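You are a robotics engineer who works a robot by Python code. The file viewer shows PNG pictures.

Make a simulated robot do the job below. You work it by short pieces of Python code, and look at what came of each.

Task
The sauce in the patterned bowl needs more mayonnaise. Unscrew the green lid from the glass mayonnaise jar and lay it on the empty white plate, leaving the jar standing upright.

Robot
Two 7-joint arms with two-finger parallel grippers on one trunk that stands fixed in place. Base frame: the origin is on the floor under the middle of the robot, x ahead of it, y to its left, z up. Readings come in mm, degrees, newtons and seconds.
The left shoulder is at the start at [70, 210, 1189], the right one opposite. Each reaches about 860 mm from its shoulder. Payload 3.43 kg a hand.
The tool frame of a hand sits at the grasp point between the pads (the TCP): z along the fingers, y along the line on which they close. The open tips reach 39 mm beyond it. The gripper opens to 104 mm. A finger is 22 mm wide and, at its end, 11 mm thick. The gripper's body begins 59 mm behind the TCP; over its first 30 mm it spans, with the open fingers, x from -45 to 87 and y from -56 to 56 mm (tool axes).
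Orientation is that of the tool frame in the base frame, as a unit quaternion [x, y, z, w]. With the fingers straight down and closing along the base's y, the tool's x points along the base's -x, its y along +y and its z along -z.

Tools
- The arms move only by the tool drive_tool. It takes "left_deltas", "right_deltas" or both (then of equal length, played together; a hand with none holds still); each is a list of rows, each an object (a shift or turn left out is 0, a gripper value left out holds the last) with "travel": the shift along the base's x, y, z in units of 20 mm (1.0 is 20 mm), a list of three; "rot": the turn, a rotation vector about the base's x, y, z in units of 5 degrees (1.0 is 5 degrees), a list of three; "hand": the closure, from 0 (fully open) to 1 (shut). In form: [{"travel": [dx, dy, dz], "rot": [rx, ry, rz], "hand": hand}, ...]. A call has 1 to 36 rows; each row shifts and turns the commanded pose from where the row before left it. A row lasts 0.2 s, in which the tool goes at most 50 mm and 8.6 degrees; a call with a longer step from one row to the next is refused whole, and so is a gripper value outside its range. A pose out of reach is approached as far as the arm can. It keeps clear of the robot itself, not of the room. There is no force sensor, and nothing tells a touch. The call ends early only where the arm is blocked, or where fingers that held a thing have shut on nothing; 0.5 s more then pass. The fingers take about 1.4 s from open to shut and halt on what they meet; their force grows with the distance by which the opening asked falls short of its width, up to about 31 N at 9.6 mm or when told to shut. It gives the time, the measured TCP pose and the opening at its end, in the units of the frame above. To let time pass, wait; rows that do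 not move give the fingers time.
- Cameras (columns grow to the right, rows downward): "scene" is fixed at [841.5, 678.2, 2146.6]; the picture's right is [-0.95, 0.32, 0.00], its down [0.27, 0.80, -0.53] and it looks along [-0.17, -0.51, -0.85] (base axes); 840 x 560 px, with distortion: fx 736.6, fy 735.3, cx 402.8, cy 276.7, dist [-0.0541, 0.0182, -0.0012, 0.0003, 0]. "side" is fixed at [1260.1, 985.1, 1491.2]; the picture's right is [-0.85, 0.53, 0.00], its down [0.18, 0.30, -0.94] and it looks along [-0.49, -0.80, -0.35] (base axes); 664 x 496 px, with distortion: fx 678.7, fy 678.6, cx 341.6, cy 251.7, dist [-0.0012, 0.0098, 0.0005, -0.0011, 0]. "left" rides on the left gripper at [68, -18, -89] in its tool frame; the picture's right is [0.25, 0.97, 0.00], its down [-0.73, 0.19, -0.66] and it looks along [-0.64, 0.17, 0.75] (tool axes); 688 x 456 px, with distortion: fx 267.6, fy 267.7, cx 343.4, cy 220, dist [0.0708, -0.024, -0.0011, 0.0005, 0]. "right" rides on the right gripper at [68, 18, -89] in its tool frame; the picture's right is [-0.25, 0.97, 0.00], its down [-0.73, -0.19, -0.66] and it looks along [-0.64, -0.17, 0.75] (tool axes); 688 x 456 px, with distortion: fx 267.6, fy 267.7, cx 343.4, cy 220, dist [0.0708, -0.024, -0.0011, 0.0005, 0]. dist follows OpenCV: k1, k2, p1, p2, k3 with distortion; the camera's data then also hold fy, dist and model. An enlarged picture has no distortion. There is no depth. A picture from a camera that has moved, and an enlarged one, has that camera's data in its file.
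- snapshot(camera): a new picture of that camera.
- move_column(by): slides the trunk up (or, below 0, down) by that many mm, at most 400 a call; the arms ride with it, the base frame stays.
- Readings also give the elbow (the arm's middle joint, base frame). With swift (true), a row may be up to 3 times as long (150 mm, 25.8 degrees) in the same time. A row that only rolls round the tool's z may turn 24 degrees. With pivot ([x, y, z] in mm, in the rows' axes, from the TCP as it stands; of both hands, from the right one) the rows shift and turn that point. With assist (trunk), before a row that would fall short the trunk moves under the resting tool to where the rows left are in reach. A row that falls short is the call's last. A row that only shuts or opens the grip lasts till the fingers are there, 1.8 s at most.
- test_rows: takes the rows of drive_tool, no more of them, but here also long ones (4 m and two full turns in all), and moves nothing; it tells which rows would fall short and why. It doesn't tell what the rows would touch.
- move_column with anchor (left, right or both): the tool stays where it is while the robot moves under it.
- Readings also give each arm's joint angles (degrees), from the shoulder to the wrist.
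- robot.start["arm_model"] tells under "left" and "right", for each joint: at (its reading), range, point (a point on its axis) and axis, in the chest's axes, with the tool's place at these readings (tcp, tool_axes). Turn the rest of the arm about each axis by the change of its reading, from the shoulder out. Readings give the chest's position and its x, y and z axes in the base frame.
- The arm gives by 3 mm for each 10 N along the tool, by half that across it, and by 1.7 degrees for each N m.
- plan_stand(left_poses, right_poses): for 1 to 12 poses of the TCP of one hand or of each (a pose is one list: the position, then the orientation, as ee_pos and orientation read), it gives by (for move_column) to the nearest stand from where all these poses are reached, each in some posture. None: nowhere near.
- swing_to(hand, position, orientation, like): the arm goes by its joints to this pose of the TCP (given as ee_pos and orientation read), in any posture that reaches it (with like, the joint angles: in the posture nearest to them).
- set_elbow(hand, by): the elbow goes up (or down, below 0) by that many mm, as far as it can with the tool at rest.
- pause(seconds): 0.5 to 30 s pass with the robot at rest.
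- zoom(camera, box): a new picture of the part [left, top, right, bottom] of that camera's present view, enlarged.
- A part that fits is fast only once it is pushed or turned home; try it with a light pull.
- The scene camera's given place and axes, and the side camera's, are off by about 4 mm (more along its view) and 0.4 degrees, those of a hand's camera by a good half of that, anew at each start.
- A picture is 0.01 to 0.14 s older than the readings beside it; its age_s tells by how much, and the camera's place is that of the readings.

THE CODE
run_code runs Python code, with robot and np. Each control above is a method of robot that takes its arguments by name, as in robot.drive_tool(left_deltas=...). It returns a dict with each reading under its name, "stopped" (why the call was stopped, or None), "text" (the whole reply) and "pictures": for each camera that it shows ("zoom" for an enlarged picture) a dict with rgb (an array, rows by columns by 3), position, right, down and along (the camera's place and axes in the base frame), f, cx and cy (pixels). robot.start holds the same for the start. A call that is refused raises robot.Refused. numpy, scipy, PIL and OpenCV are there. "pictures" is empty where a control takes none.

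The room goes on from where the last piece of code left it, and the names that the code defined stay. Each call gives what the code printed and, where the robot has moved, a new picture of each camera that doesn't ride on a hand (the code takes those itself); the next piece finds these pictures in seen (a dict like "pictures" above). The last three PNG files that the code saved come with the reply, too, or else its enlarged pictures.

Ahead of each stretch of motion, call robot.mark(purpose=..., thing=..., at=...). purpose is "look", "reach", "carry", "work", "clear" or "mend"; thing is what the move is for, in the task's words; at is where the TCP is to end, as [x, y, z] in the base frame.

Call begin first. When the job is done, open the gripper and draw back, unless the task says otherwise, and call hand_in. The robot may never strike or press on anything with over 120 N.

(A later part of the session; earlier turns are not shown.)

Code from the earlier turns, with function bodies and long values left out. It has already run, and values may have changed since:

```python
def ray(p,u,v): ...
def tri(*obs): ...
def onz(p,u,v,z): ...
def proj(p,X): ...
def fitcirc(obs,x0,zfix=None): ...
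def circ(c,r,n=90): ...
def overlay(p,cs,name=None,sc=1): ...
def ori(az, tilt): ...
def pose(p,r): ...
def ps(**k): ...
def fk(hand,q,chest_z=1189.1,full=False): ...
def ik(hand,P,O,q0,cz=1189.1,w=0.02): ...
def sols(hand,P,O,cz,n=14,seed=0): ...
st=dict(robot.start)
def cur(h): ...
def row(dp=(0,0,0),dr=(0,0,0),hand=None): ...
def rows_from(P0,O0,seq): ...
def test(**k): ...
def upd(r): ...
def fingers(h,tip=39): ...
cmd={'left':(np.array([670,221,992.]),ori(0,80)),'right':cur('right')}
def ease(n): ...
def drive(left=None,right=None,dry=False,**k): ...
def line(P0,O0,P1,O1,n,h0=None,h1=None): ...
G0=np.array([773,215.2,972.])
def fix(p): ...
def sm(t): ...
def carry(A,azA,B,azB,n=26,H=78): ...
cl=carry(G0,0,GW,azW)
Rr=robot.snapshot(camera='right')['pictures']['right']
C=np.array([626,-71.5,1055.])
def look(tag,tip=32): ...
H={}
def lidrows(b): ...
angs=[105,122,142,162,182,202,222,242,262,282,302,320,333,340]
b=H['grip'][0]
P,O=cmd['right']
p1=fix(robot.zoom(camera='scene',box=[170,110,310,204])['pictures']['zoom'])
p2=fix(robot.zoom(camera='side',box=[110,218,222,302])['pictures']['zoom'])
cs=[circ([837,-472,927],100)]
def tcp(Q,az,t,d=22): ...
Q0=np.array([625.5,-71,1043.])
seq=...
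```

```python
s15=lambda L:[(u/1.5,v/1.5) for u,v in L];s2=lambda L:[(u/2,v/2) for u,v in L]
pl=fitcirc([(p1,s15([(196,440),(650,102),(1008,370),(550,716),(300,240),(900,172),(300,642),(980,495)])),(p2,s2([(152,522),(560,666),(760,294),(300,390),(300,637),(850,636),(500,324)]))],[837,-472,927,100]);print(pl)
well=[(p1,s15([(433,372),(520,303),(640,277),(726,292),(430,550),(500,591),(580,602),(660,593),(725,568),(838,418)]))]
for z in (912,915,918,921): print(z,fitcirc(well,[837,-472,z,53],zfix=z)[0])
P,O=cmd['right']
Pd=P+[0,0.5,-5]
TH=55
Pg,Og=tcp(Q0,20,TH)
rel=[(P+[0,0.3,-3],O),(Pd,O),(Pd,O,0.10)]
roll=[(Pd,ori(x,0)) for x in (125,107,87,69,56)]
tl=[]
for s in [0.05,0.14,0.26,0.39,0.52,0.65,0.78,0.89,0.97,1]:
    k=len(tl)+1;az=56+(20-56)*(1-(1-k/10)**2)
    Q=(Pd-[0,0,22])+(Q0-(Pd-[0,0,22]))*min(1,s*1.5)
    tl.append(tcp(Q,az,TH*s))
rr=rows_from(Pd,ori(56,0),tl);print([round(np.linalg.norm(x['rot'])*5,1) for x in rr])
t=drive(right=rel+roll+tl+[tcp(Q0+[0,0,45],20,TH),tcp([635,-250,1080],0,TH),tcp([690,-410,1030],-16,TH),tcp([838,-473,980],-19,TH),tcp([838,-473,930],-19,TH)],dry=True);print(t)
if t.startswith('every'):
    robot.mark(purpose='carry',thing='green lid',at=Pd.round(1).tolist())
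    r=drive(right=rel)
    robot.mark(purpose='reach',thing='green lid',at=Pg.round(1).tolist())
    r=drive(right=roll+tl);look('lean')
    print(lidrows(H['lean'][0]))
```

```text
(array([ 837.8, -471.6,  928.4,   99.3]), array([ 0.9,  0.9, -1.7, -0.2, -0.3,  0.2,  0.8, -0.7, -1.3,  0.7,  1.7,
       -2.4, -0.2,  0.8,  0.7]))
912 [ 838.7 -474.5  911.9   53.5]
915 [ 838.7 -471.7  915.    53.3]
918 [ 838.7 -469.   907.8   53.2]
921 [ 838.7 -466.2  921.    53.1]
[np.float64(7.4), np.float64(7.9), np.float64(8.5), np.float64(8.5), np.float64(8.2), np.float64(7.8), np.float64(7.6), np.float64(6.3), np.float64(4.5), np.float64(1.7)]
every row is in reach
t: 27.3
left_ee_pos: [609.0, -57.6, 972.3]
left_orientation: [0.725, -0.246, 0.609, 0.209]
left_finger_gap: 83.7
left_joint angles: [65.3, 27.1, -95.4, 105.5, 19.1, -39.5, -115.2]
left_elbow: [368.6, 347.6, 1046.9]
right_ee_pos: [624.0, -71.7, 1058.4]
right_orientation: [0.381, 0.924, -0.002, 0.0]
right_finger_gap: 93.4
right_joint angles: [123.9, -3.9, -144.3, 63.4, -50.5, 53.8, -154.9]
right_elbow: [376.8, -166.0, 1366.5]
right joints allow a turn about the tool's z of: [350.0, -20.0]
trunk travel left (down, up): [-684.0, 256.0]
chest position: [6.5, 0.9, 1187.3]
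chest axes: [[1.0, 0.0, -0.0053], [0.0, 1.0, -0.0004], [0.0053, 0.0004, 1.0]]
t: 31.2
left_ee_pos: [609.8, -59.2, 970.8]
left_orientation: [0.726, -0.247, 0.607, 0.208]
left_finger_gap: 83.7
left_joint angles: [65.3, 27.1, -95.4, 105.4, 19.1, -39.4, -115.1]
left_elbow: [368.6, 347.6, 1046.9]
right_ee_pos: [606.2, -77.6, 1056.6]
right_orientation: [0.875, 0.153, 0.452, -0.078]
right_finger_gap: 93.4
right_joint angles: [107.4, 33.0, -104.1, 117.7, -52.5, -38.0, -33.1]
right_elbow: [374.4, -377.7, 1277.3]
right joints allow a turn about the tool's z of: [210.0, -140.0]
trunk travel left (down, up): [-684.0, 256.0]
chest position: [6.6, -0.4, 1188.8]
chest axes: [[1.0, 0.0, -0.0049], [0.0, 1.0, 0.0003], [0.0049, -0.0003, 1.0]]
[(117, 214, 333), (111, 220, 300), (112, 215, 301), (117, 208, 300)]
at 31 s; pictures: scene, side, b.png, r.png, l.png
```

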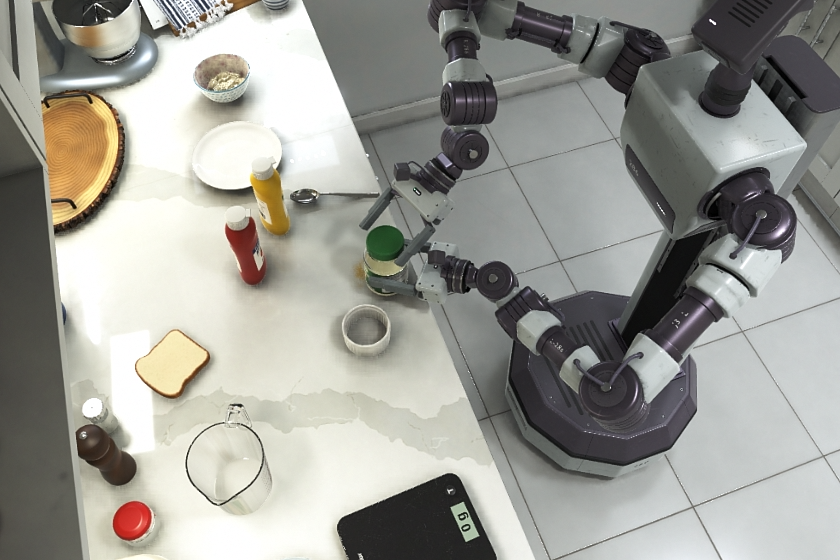

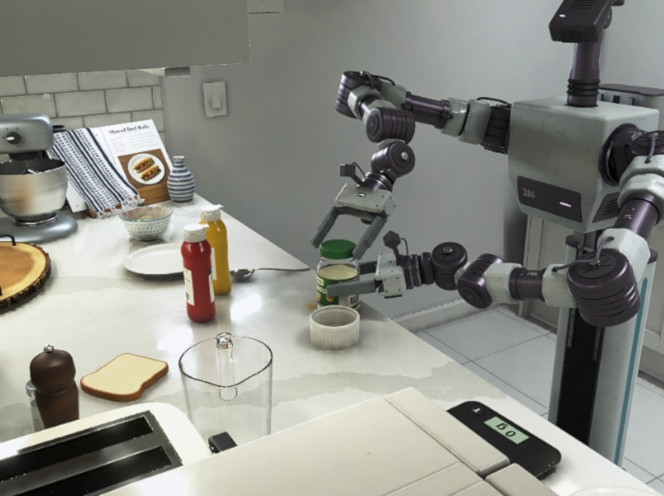

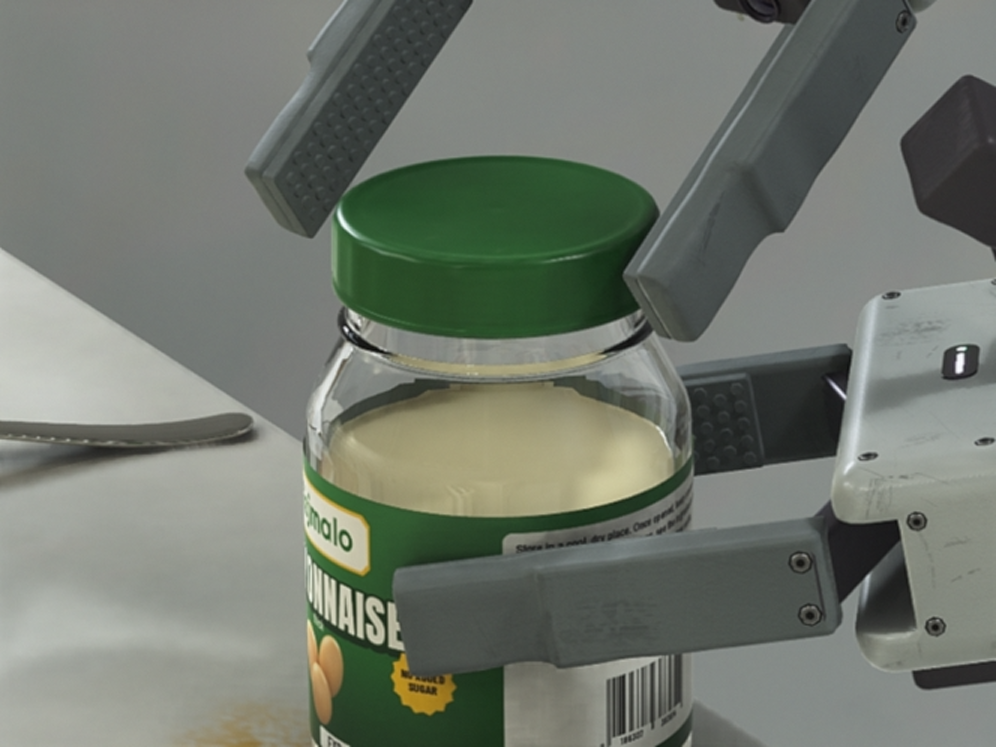

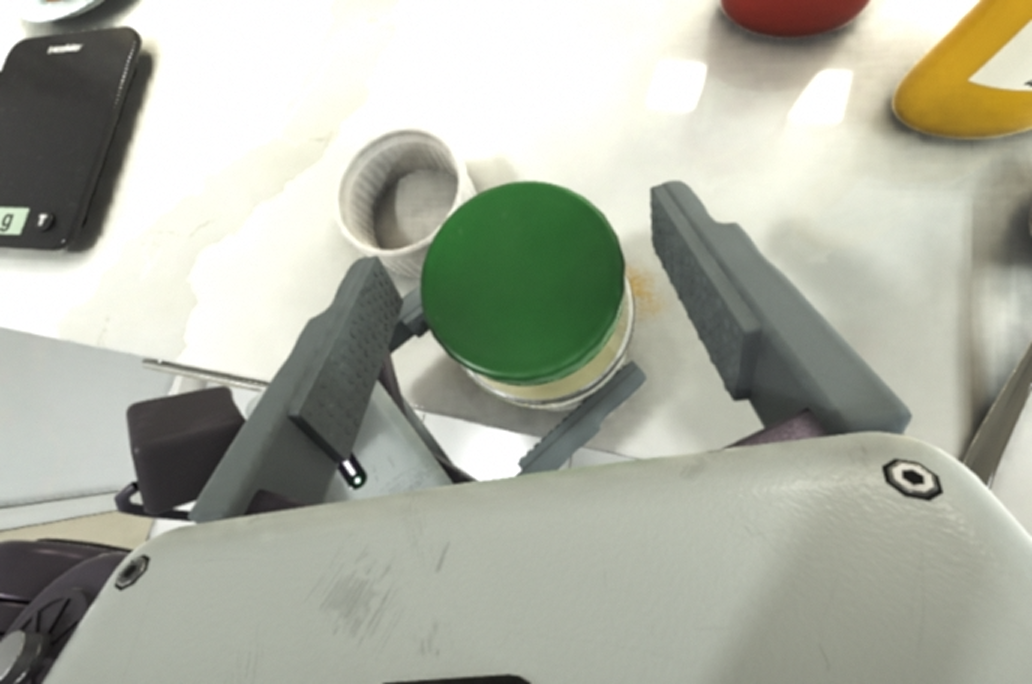

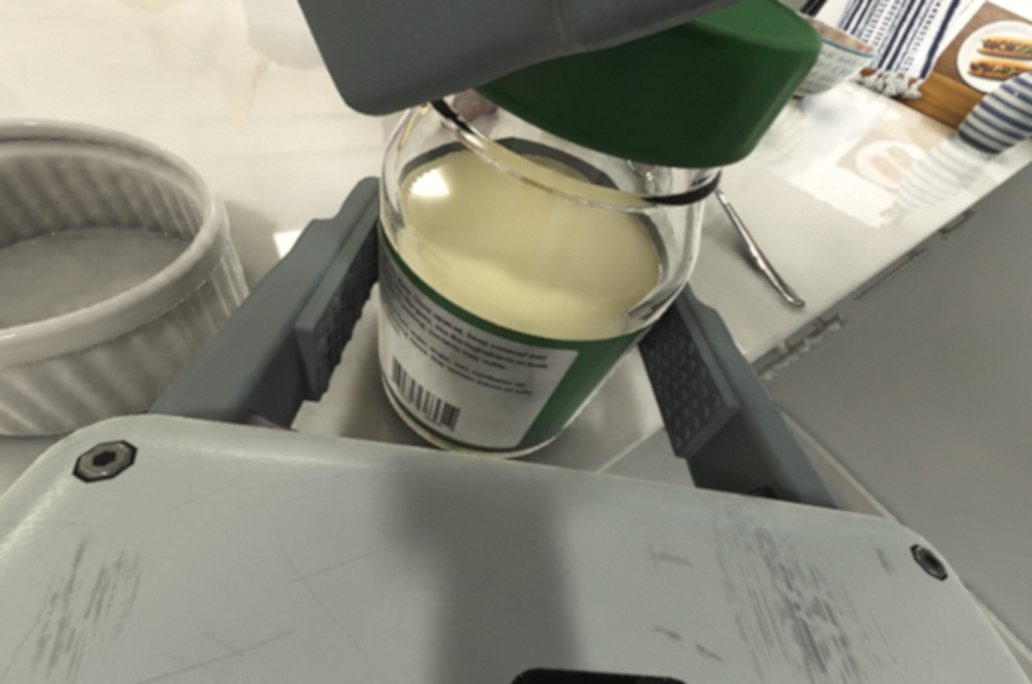

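```python
Q1=Q0+[3,1,0]
Pg,Og=tcp(Q1,20,TH)
r=drive(right=[(Pg,Og,0.2),(Pg,Og,1.0)]);look('grip2');zg=st['right_ee_pos'][2]
if 67<st['right_finger_gap']<73:
    robot.mark(purpose='carry',thing='green lid',at=tcp([838,-472,932],-19,TH)[0].round(1).tolist())
    r=drive(right=line(Pg,Og,Pg+[0,0,40],Og,5));look('lift')
```

```text
t: 32.5
left_ee_pos: [609.7, -59.1, 970.8]
left_orientation: [0.725, -0.247, 0.608, 0.208]
left_finger_gap: 83.7
left_joint angles: [65.3, 27.1, -95.4, 105.4, 19.2, -39.4, -115.3]
left_elbow: [365.5, 343.3, 1048.8]
right_ee_pos: [610.9, -75.8, 1055.7]
right_orientation: [0.875, 0.152, 0.453, -0.077]
right_finger_gap: 71.4
right_joint angles: [107.1, 32.9, -103.9, 117.1, -52.1, -38.2, -33.6]
right_elbow: [374.2, -379.4, 1273.5]
right joints allow a turn about the tool's z of: [210.0, -140.0]
trunk travel left (down, up): [-684.0, 256.0]
chest position: [6.7, -0.4, 1188.8]
chest axes: [[1.0, 0.0, -0.005], [0.0, 1.0, 0.0003], [0.005, -0.0003, 1.0]]
t: 33.9
left_ee_pos: [609.8, -59.2, 970.8]
left_orientation: [0.726, -0.248, 0.607, 0.209]
left_finger_gap: 83.7
left_joint angles: [65.4, 27.1, -95.3, 105.5, 18.9, -39.5, -115.0]
left_elbow: [368.7, 344.4, 1046.3]
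right_ee_pos: [609.0, -76.4, 1096.4]
right_orientation: [0.875, 0.152, 0.453, -0.078]
right_finger_gap: 71.4
right_joint angles: [112.6, 32.6, -102.6, 116.8, -55.8, -32.6, -30.4]
right_elbow: [361.0, -375.8, 1305.0]
right joints allow a turn about the tool's z of: [210.0, -150.0]
trunk travel left (down, up): [-684.0, 256.0]
chest position: [5.8, 0.0, 1188.3]
chest axes: [[1.0, 0.0, -0.0049], [0.0, 1.0, 0.0002], [0.0049, -0.0002, 1.0]]
at 34 s; pictures: scene, side, b.png, r.png, l.png
```

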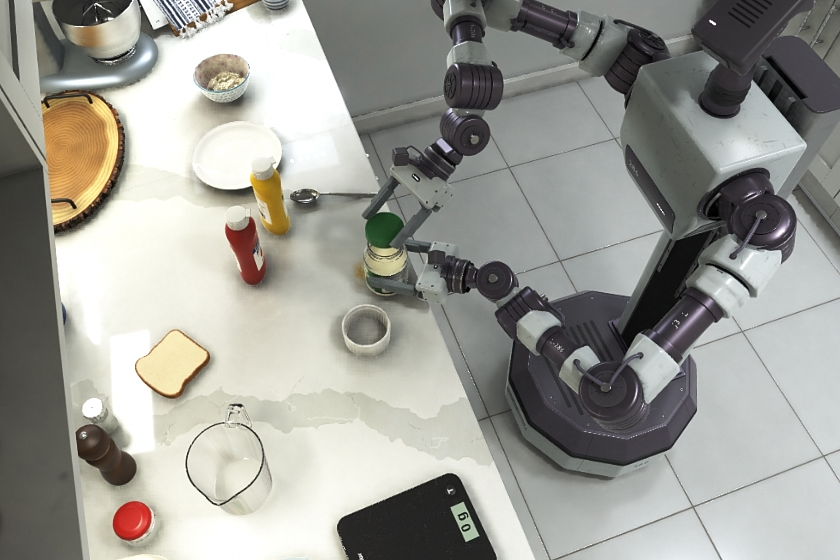

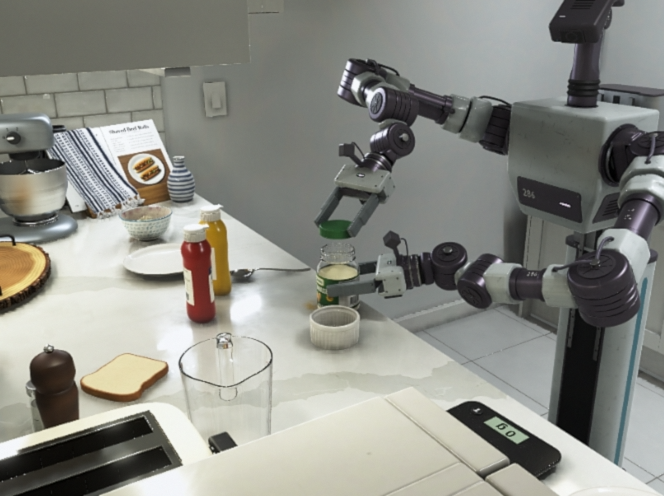

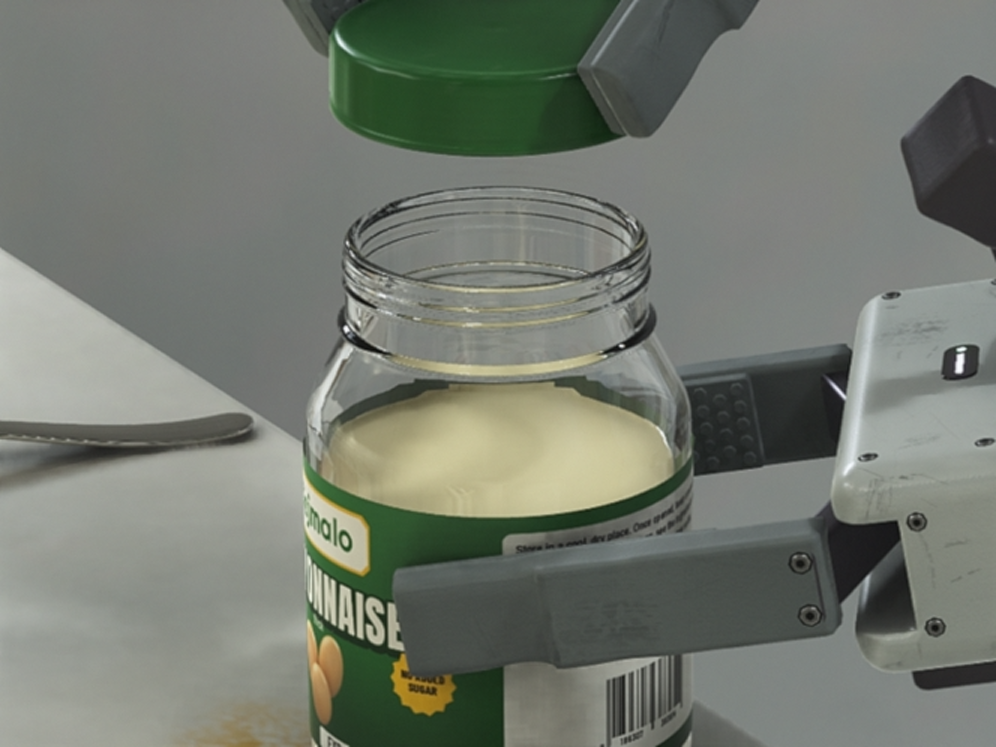

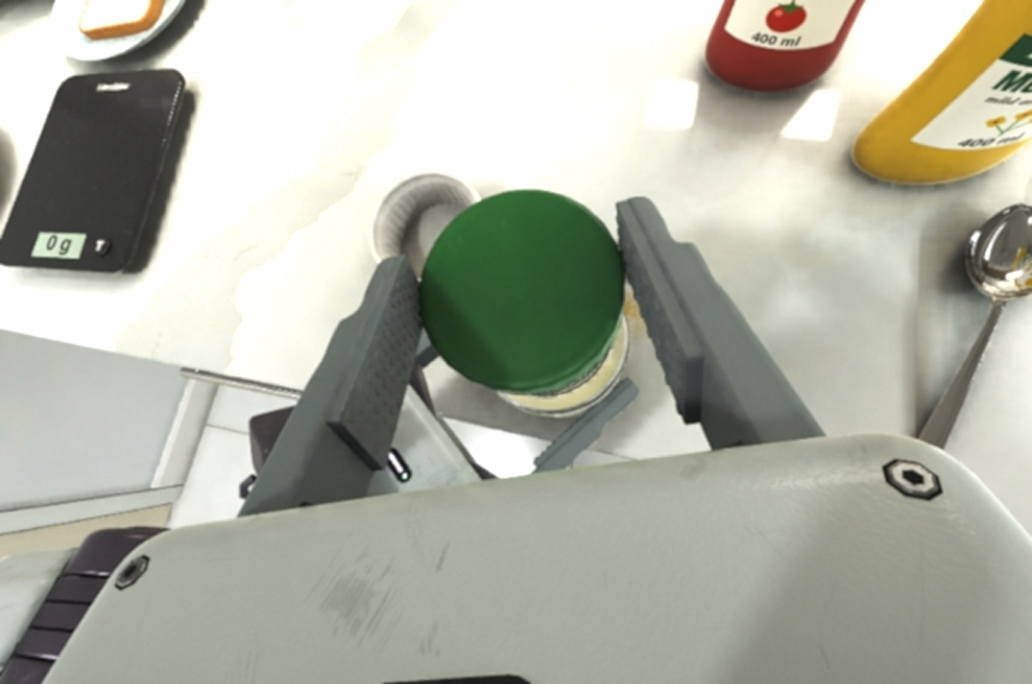

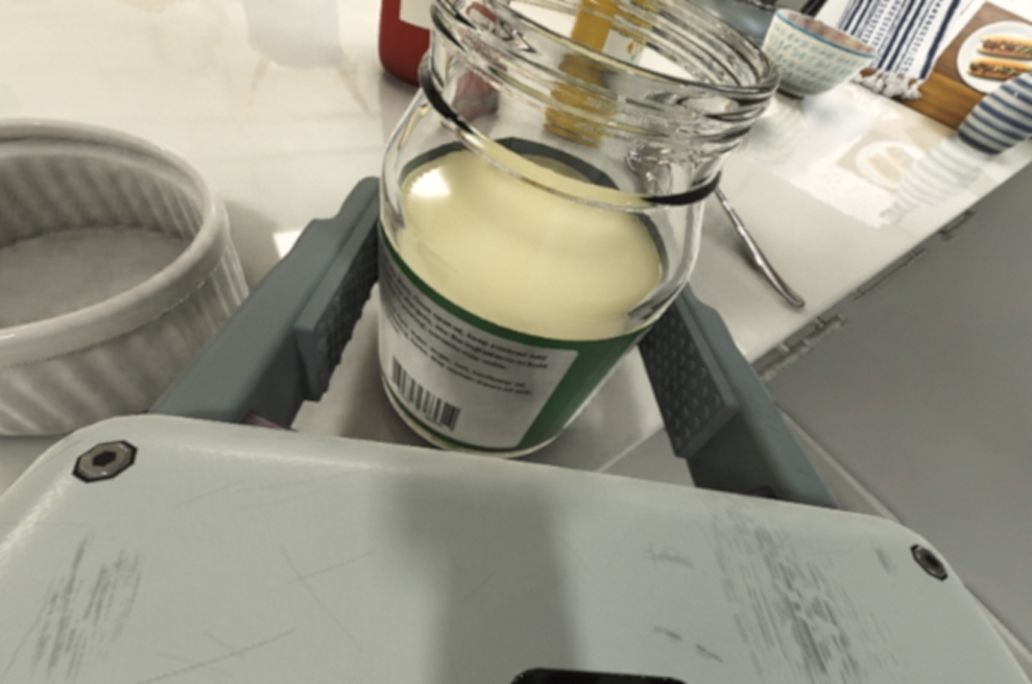

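```python
def bez(Ps,t):
    Ps=[np.array(p,float) for p in Ps]
    while len(Ps)>1: Ps=[a*(1-t)+b*t for a,b in zip(Ps,Ps[1:])]
    return Ps[0]
QP=np.array([838,-472,932.])
Ps=[Q1+[0,0,40],[600,-290,1095],[640,-440,1040],[838,-472,1005],QP+[0,0,22]]
seq=[]
for t in ease(20):
    Q=bez(Ps,t);az=20+(-19-20)*sm(t/0.75);seq.append(tcp(Q,az,TH))
    print(Q.round(),round(az),'mustard',round(np.hypot(Q[0]-800,Q[1]+279)))
t=drive(right=seq+[tcp(QP-[0,0,4],-19,TH)],dry=True);print(t)
if t.startswith('every'):
    r=drive(right=seq)
def lookp(cs=[]):
    global p1,p2,Rr
    p1=fix(robot.zoom(camera='scene',box=[170,100,320,200])['pictures']['zoom'])
    p2=fix(robot.zoom(camera='side',box=[110,208,222,292])['pictures']['zoom'])
    Rr=robot.snapshot(camera='right')['pictures']['right']
    overlay(p1,cs,'p1.png',1.3);overlay(p2,cs,'p2.png',1.6);overlay(Rr,cs,'r.png',1.6)
P,O=cur('right');Lc=P+O.apply([0,0,22])-3*np.array([0.945,-0.326,0])
lookp([circ([838,-471.6,928.4],99.3),circ([838,-471.6,915],53),circ([Lc[0],Lc[1],P[2]-29.5],35.5),circ([Lc[0],Lc[1],P[2]-13.5],35.5)])
```

```text
[ 628.  -76. 1083.] 20 mustard 266
[ 626.  -94. 1084.] 20 mustard 254
[ 623. -122. 1085.] 19 mustard 237
[ 621. -157. 1084.] 18 mustard 216
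[ 622. -197. 1082.] 16 mustard 196
[ 626. -239. 1078.] 12 mustard 179
[ 634. -281. 1072.] 8 mustard 166
[ 648. -321. 1063.] 2 mustard 158
[ 667. -358. 1053.] -3 mustard 154
[ 691. -389. 1042.] -9 mustard 155
[ 718. -415. 1030.] -14 mustard 159
[ 746. -435. 1018.] -17 mustard 165
[ 773. -450. 1006.] -19 mustard 173
[ 796. -460.  995.] -19 mustard 181
[ 814. -466.  984.] -19 mustard 188
[ 827. -470.  974.] -19 mustard 192
[ 834. -471.  966.] -19 mustard 195
[ 837. -472.  960.] -19 mustard 196
[ 838. -472.  955.] -19 mustard 197
[ 838. -472.  954.] -19 mustard 197
every row is in reach
t: 38.9
left_ee_pos: [610.7, -60.5, 971.5]
left_orientation: [0.725, -0.248, 0.608, 0.209]
left_finger_gap: 83.7
left_joint angles: [65.4, 27.2, -95.3, 105.6, 19.1, -39.6, -115.2]
left_elbow: [368.7, 344.4, 1046.3]
right_ee_pos: [818.8, -467.1, 966.8]
right_orientation: [0.875, -0.148, 0.454, 0.077]
right_finger_gap: 71.4
right_joint angles: [89.2, 33.9, -109.3, 37.8, -27.7, -10.7, -63.1]
right_elbow: [379.4, -385.0, 1176.8]
right joints allow a turn about the tool's z of: [360.0, -140.0]
trunk travel left (down, up): [-684.0, 256.0]
chest position: [6.0, -0.8, 1188.4]
chest axes: [[1.0, 0.0, -0.0053], [0.0, 1.0, 0.0011], [0.0053, -0.0011, 1.0]]
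at 39 s; pictures: scene, side, p1.png, p2.png, r.png
```

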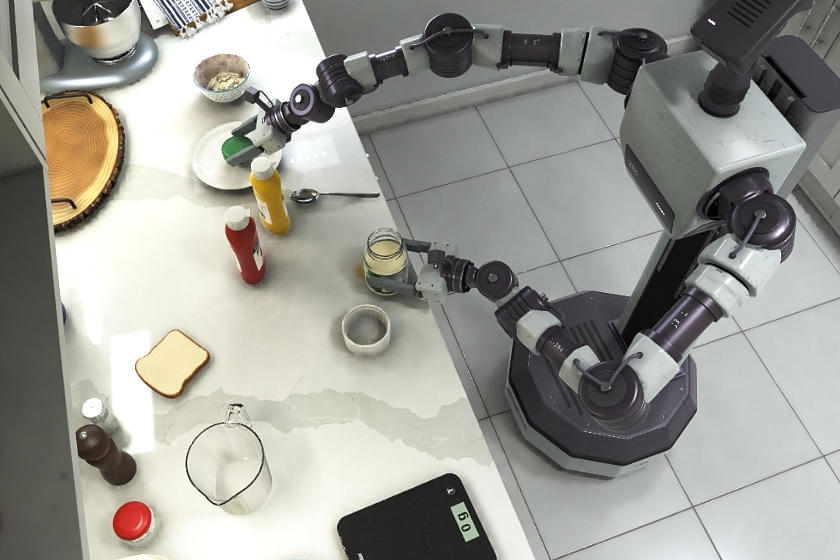

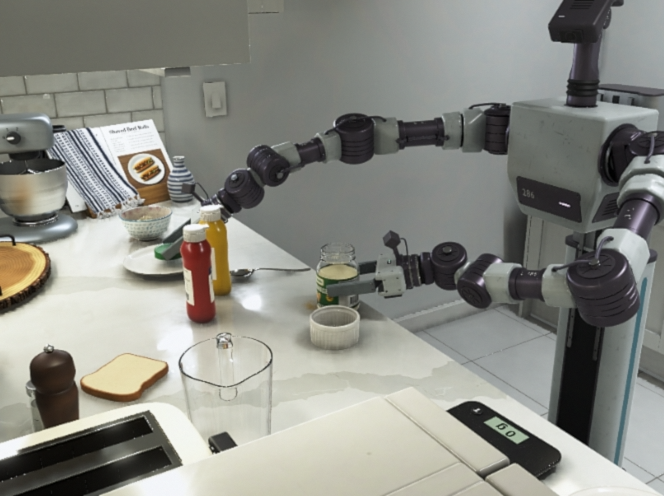

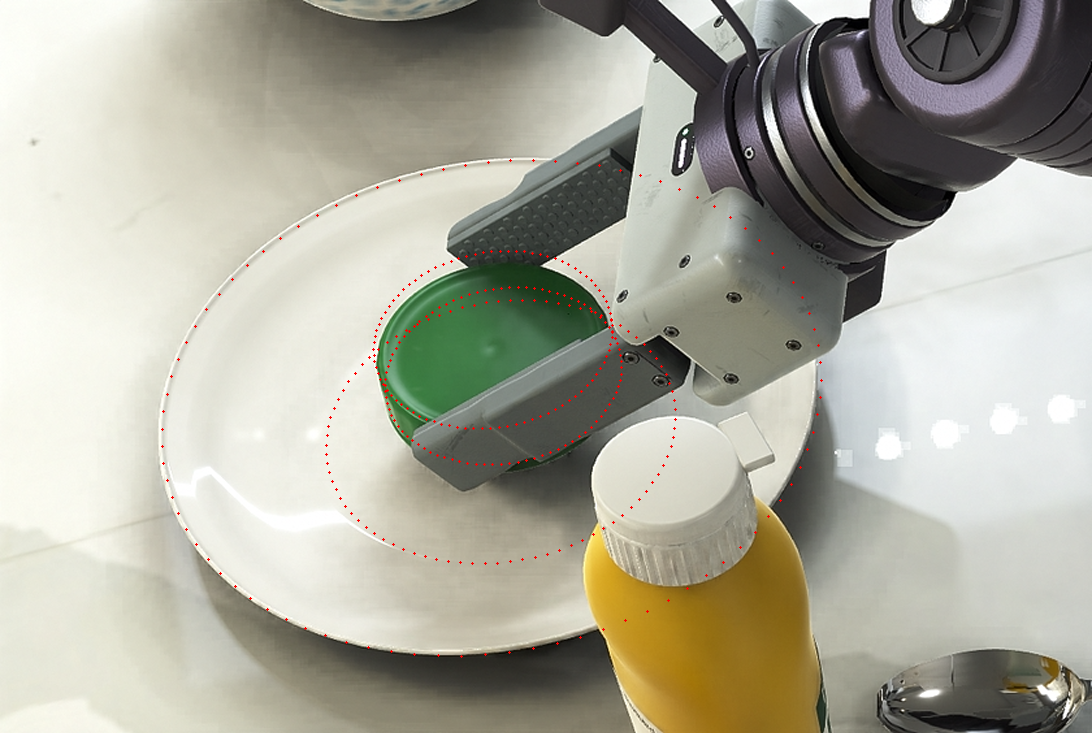

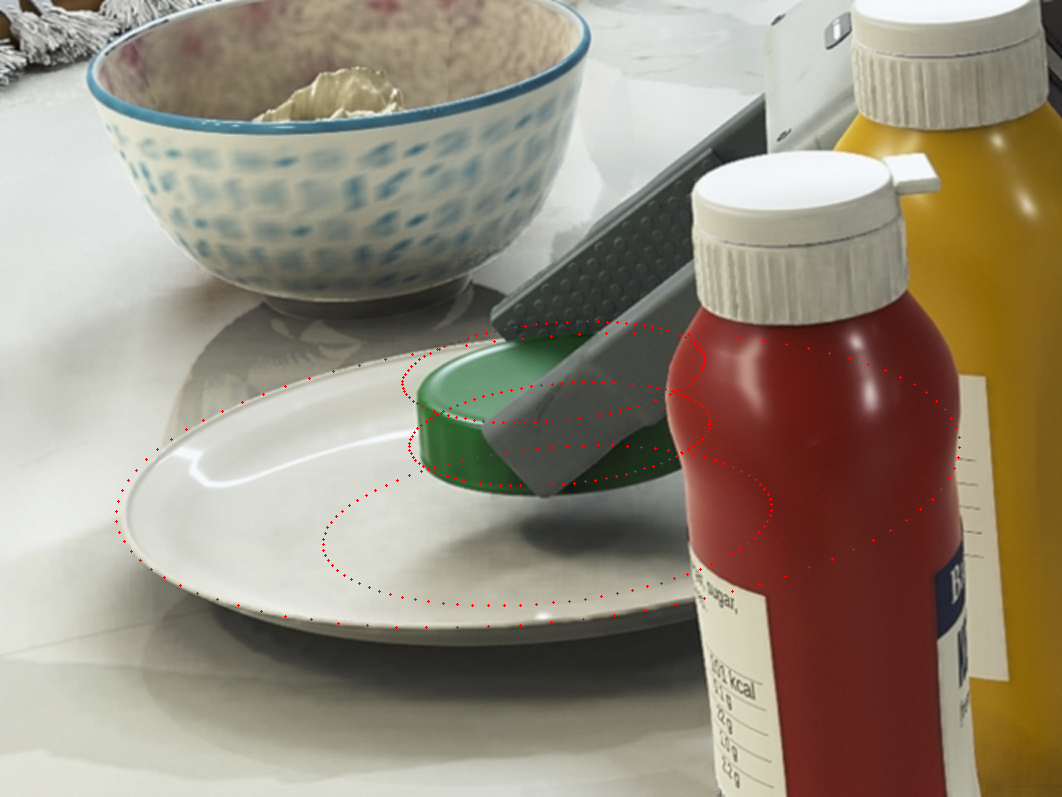

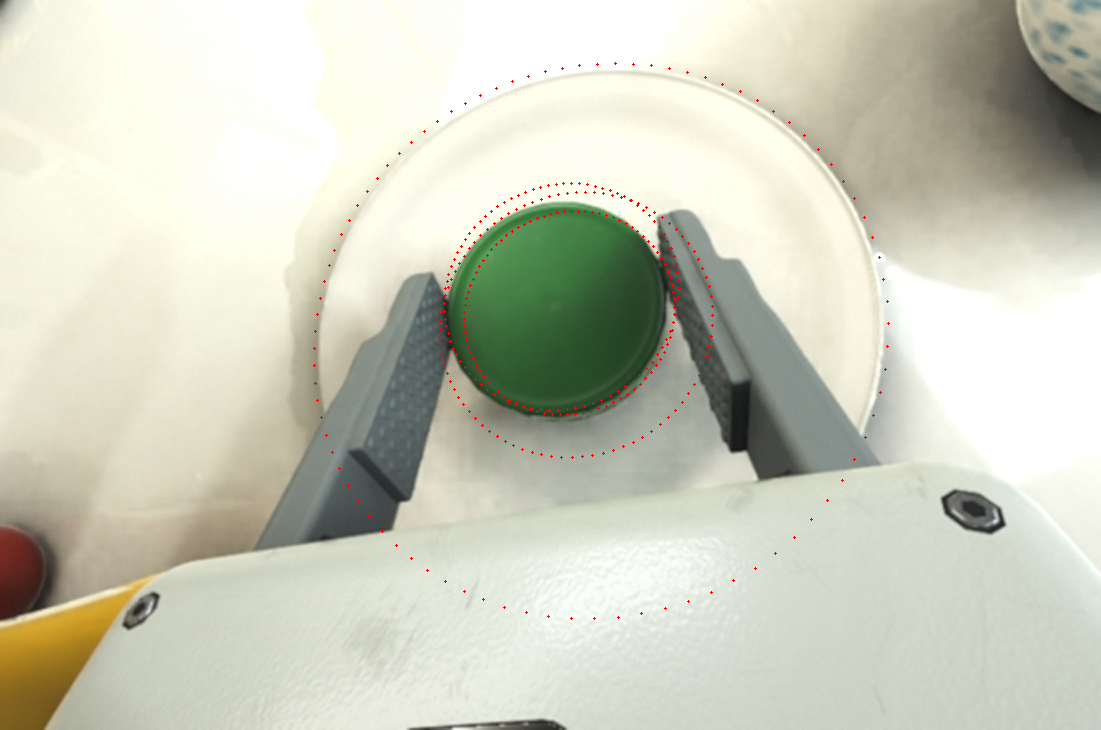

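```python
P,O=cmd['right'];P1=P+[2,-1,-20.5]
robot.mark(purpose='carry',thing='green lid',at=P1.round(1).tolist())
r=drive(right=line(P,O,P1,O,5));print(P1)
lookp()
```

```text
t: 40.2
left_ee_pos: [610.7, -60.5, 971.5]
left_orientation: [0.726, -0.247, 0.607, 0.208]
left_finger_gap: 83.7
left_joint angles: [65.4, 27.2, -95.3, 105.6, 19.1, -39.6, -115.2]
left_elbow: [368.7, 344.4, 1046.3]
right_ee_pos: [820.6, -467.7, 947.1]
right_orientation: [0.875, -0.147, 0.454, 0.077]
right_finger_gap: 71.4
right_joint angles: [86.5, 32.3, -109.3, 33.7, -25.5, -9.0, -63.6]
right_elbow: [383.0, -375.9, 1160.8]
right joints allow a turn about the tool's z of: [360.0, -140.0]
trunk travel left (down, up): [-684.0, 256.0]
chest position: [6.2, -0.7, 1188.4]
chest axes: [[1.0, 0.0, -0.0055], [0.0, 1.0, 0.001], [0.0055, -0.001, 1.0]]
[ 822.96048357 -467.13282398  946.1186816 ]
at 40 s; pictures: scene, side, p1.png, p2.png, r.png
```

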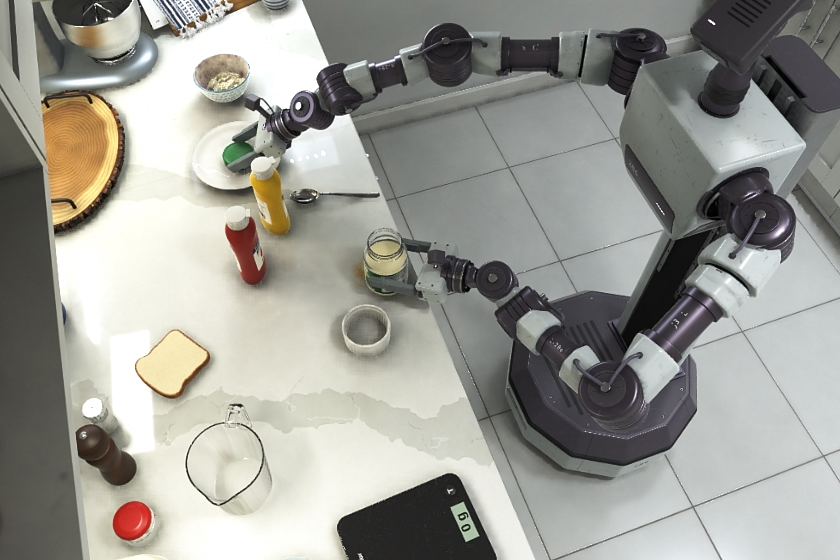

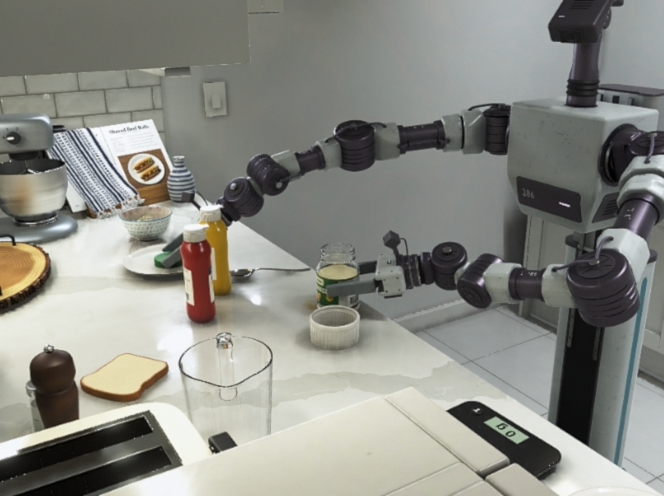

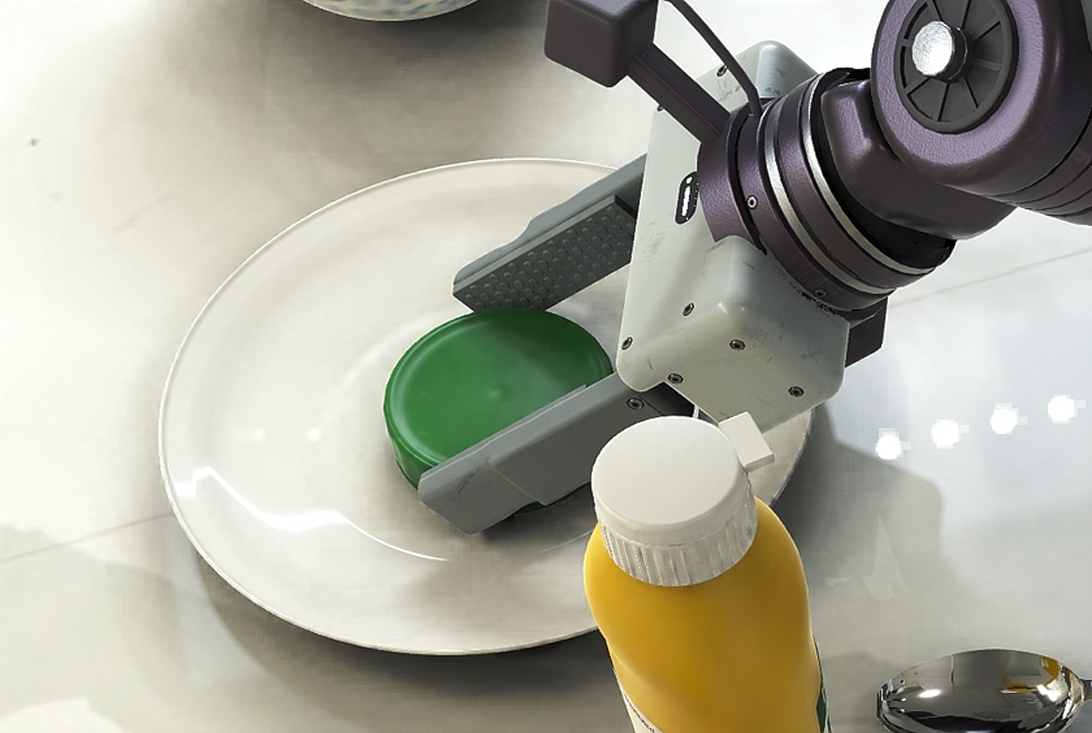

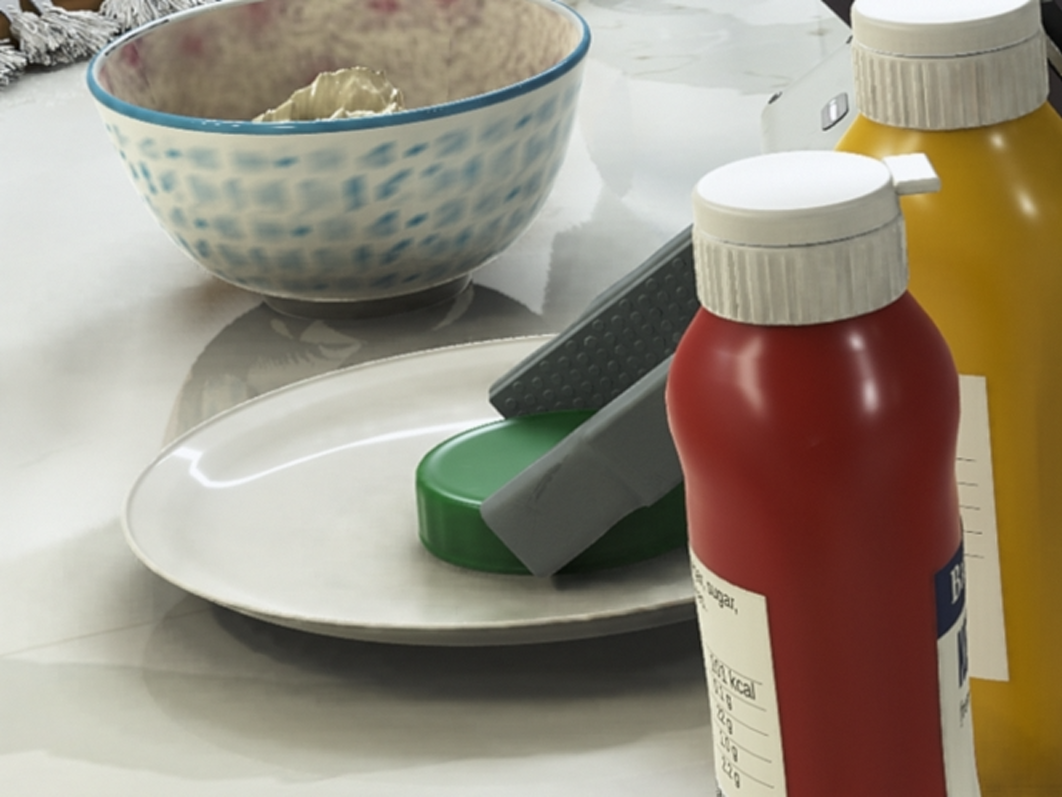

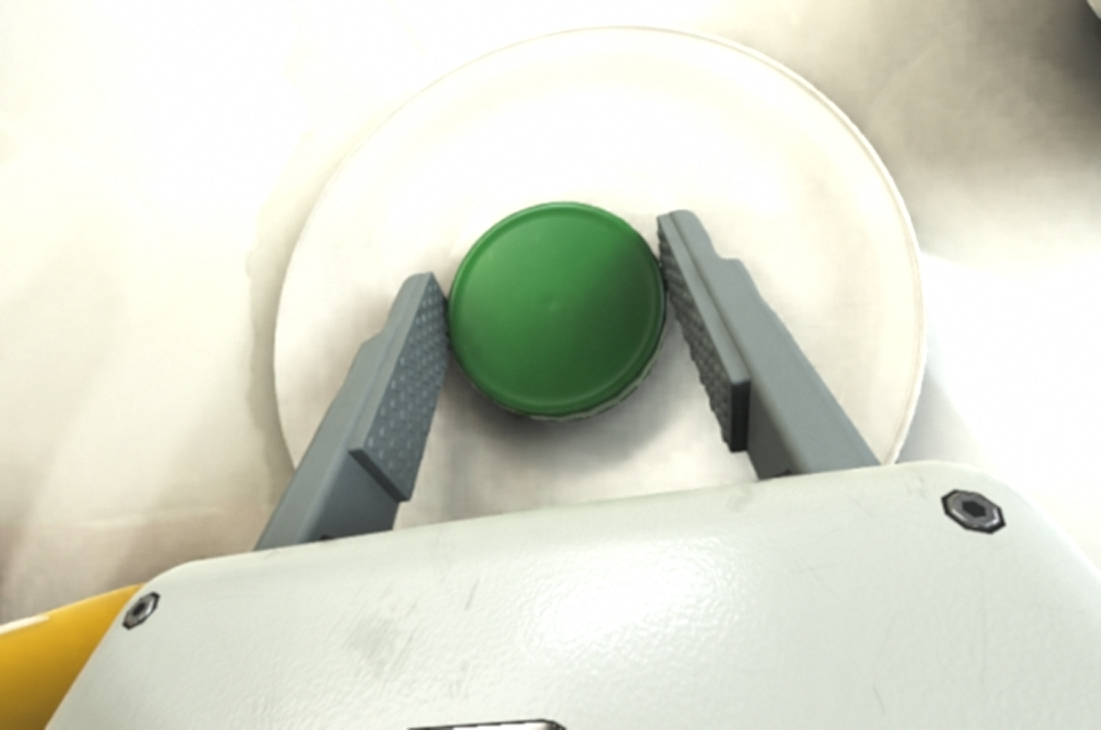

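```python
P,O=cmd['right'];PE=np.array([640,-405,1110.])
robot.mark(purpose='clear',thing='green lid',at=PE.tolist())
seq=[(P,O,0.19)]
for i,t in enumerate(ease(10)):
    seq.append((bez([P,P+[-15,5,70],PE],t),O,0.19 if i<2 else 0.0))
r=drive(right=seq)
lookp()
```

```text
t: 43.1
left_ee_pos: [610.7, -60.6, 971.5]
left_orientation: [0.726, -0.247, 0.608, 0.207]
left_finger_gap: 83.7
left_joint angles: [65.3, 27.1, -95.4, 105.3, 19.1, -39.3, -115.1]
left_elbow: [368.5, 344.1, 1047.0]
right_ee_pos: [637.8, -407.0, 1110.3]
right_orientation: [0.876, -0.147, 0.454, 0.076]
right_finger_gap: 103.6
right_joint angles: [114.9, 58.9, -104.3, 104.4, -66.7, -34.6, -32.9]
right_elbow: [261.9, -497.7, 1271.1]
right joints allow a turn about the tool's z of: [210.0, -140.0]
trunk travel left (down, up): [-684.0, 256.0]
chest position: [5.0, -1.1, 1189.6]
chest axes: [[1.0, 0.0, -0.0046], [0.0, 1.0, 0.0013], [0.0046, -0.0013, 1.0]]
at 43 s; pictures: scene, side, p1.png, p2.png, r.png
```

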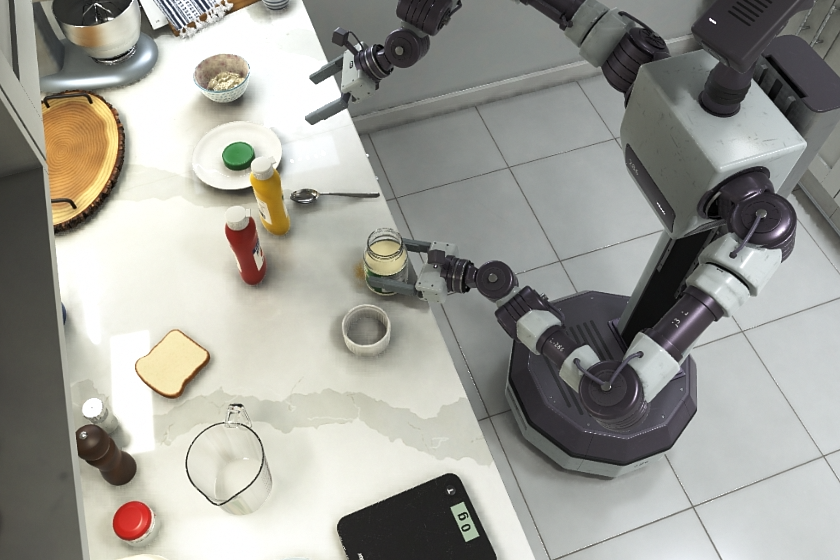

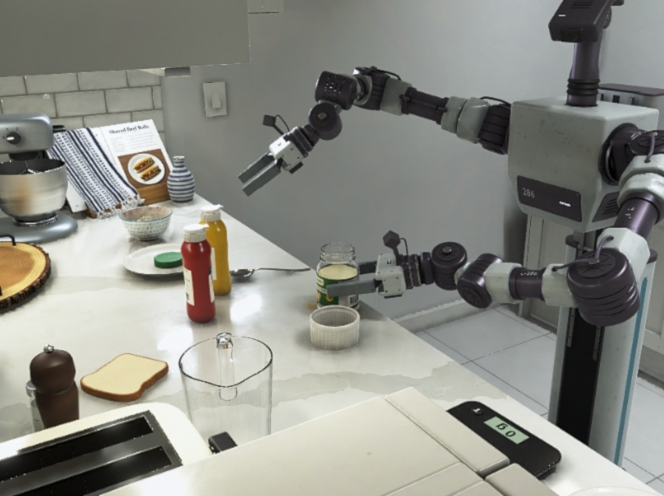

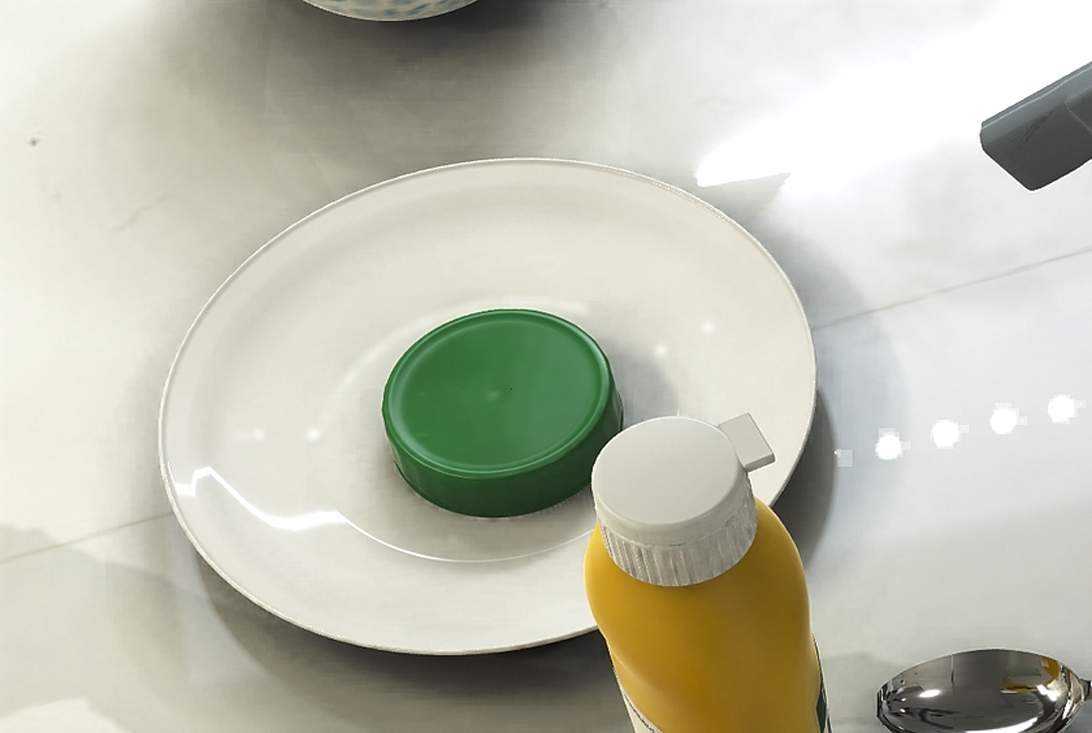

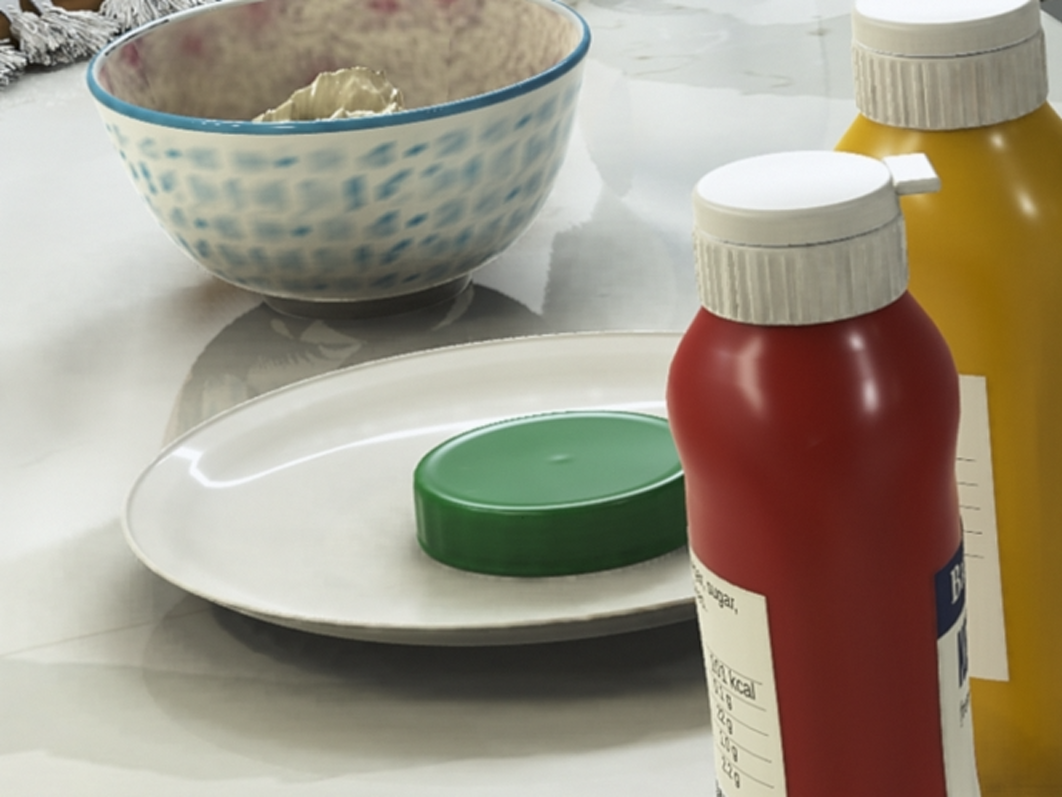

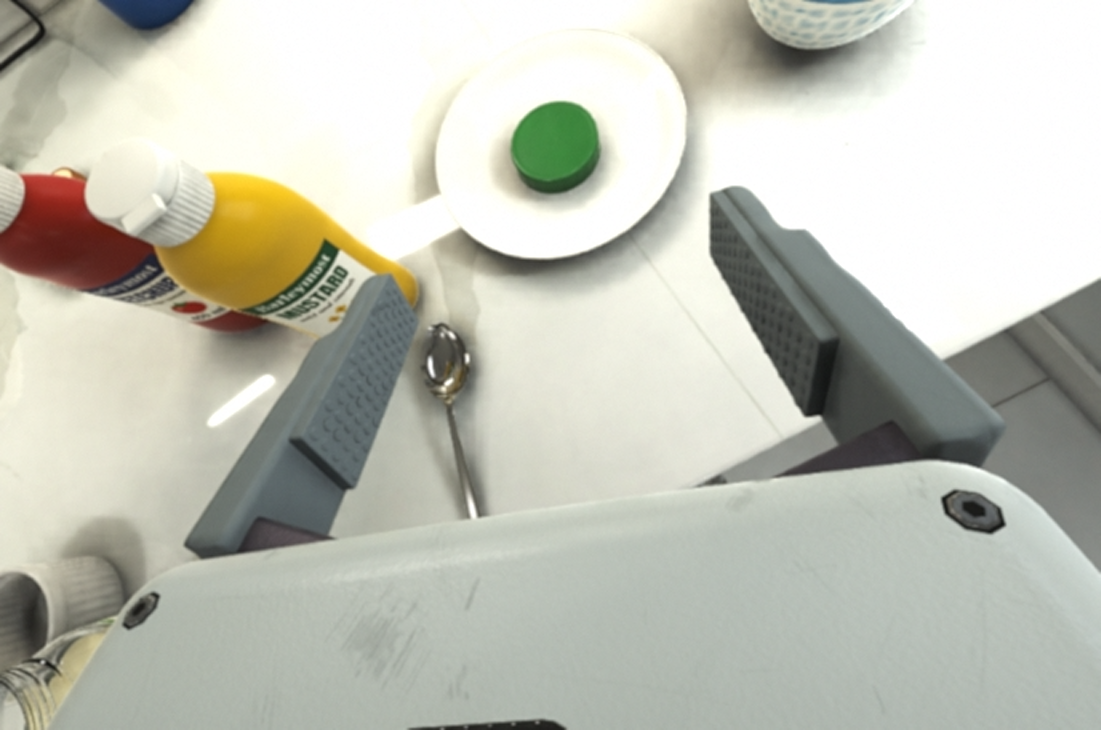

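```python
back=[(p.copy(),o) for p,o in cl[-2::-1]]+[(G0.copy(),ori(0,80))]
t=drive(left=back,dry=True);print(t)
if t.startswith('every'):
    robot.mark(purpose='carry',thing='glass mayonnaise jar',at=G0.tolist())
    r=drive(left=back)
a=robot.zoom(camera='scene',box=[290,370,400,480])['pictures']['zoom']
b=robot.zoom(camera='side',box=[280,300,400,420])['pictures']['zoom']
L=robot.snapshot(camera='left')['pictures']['left']
overlay(a,[],'a.png');overlay(b,[],'b.png');overlay(L,[],'l.png',1.5);
```

```text
every row is in reach
t: 48.9
left_ee_pos: [772.7, 214.1, 970.8]
left_orientation: [0.767, 0.0, 0.641, 0.003]
left_finger_gap: 83.7
left_joint angles: [68.6, 37.5, -91.0, 82.2, 16.9, -43.3, -100.7]
left_elbow: [349.5, 401.1, 1080.9]
right_ee_pos: [637.8, -405.0, 1110.9]
right_orientation: [0.876, -0.148, 0.454, 0.077]
right_finger_gap: 103.6
right_joint angles: [115.1, 58.8, -104.2, 104.4, -67.0, -34.4, -32.7]
right_elbow: [261.9, -497.7, 1271.1]
left joints allow a turn about the tool's z of: [120.0, -290.0]
trunk travel left (down, up): [-684.0, 256.0]
chest position: [6.3, -0.4, 1187.6]
chest axes: [[1.0, 0.0, -0.0051], [0.0, 1.0, 0.0004], [0.0051, -0.0004, 1.0]]
at 49 s; pictures: scene, side, a.png, b.png, l.png
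```

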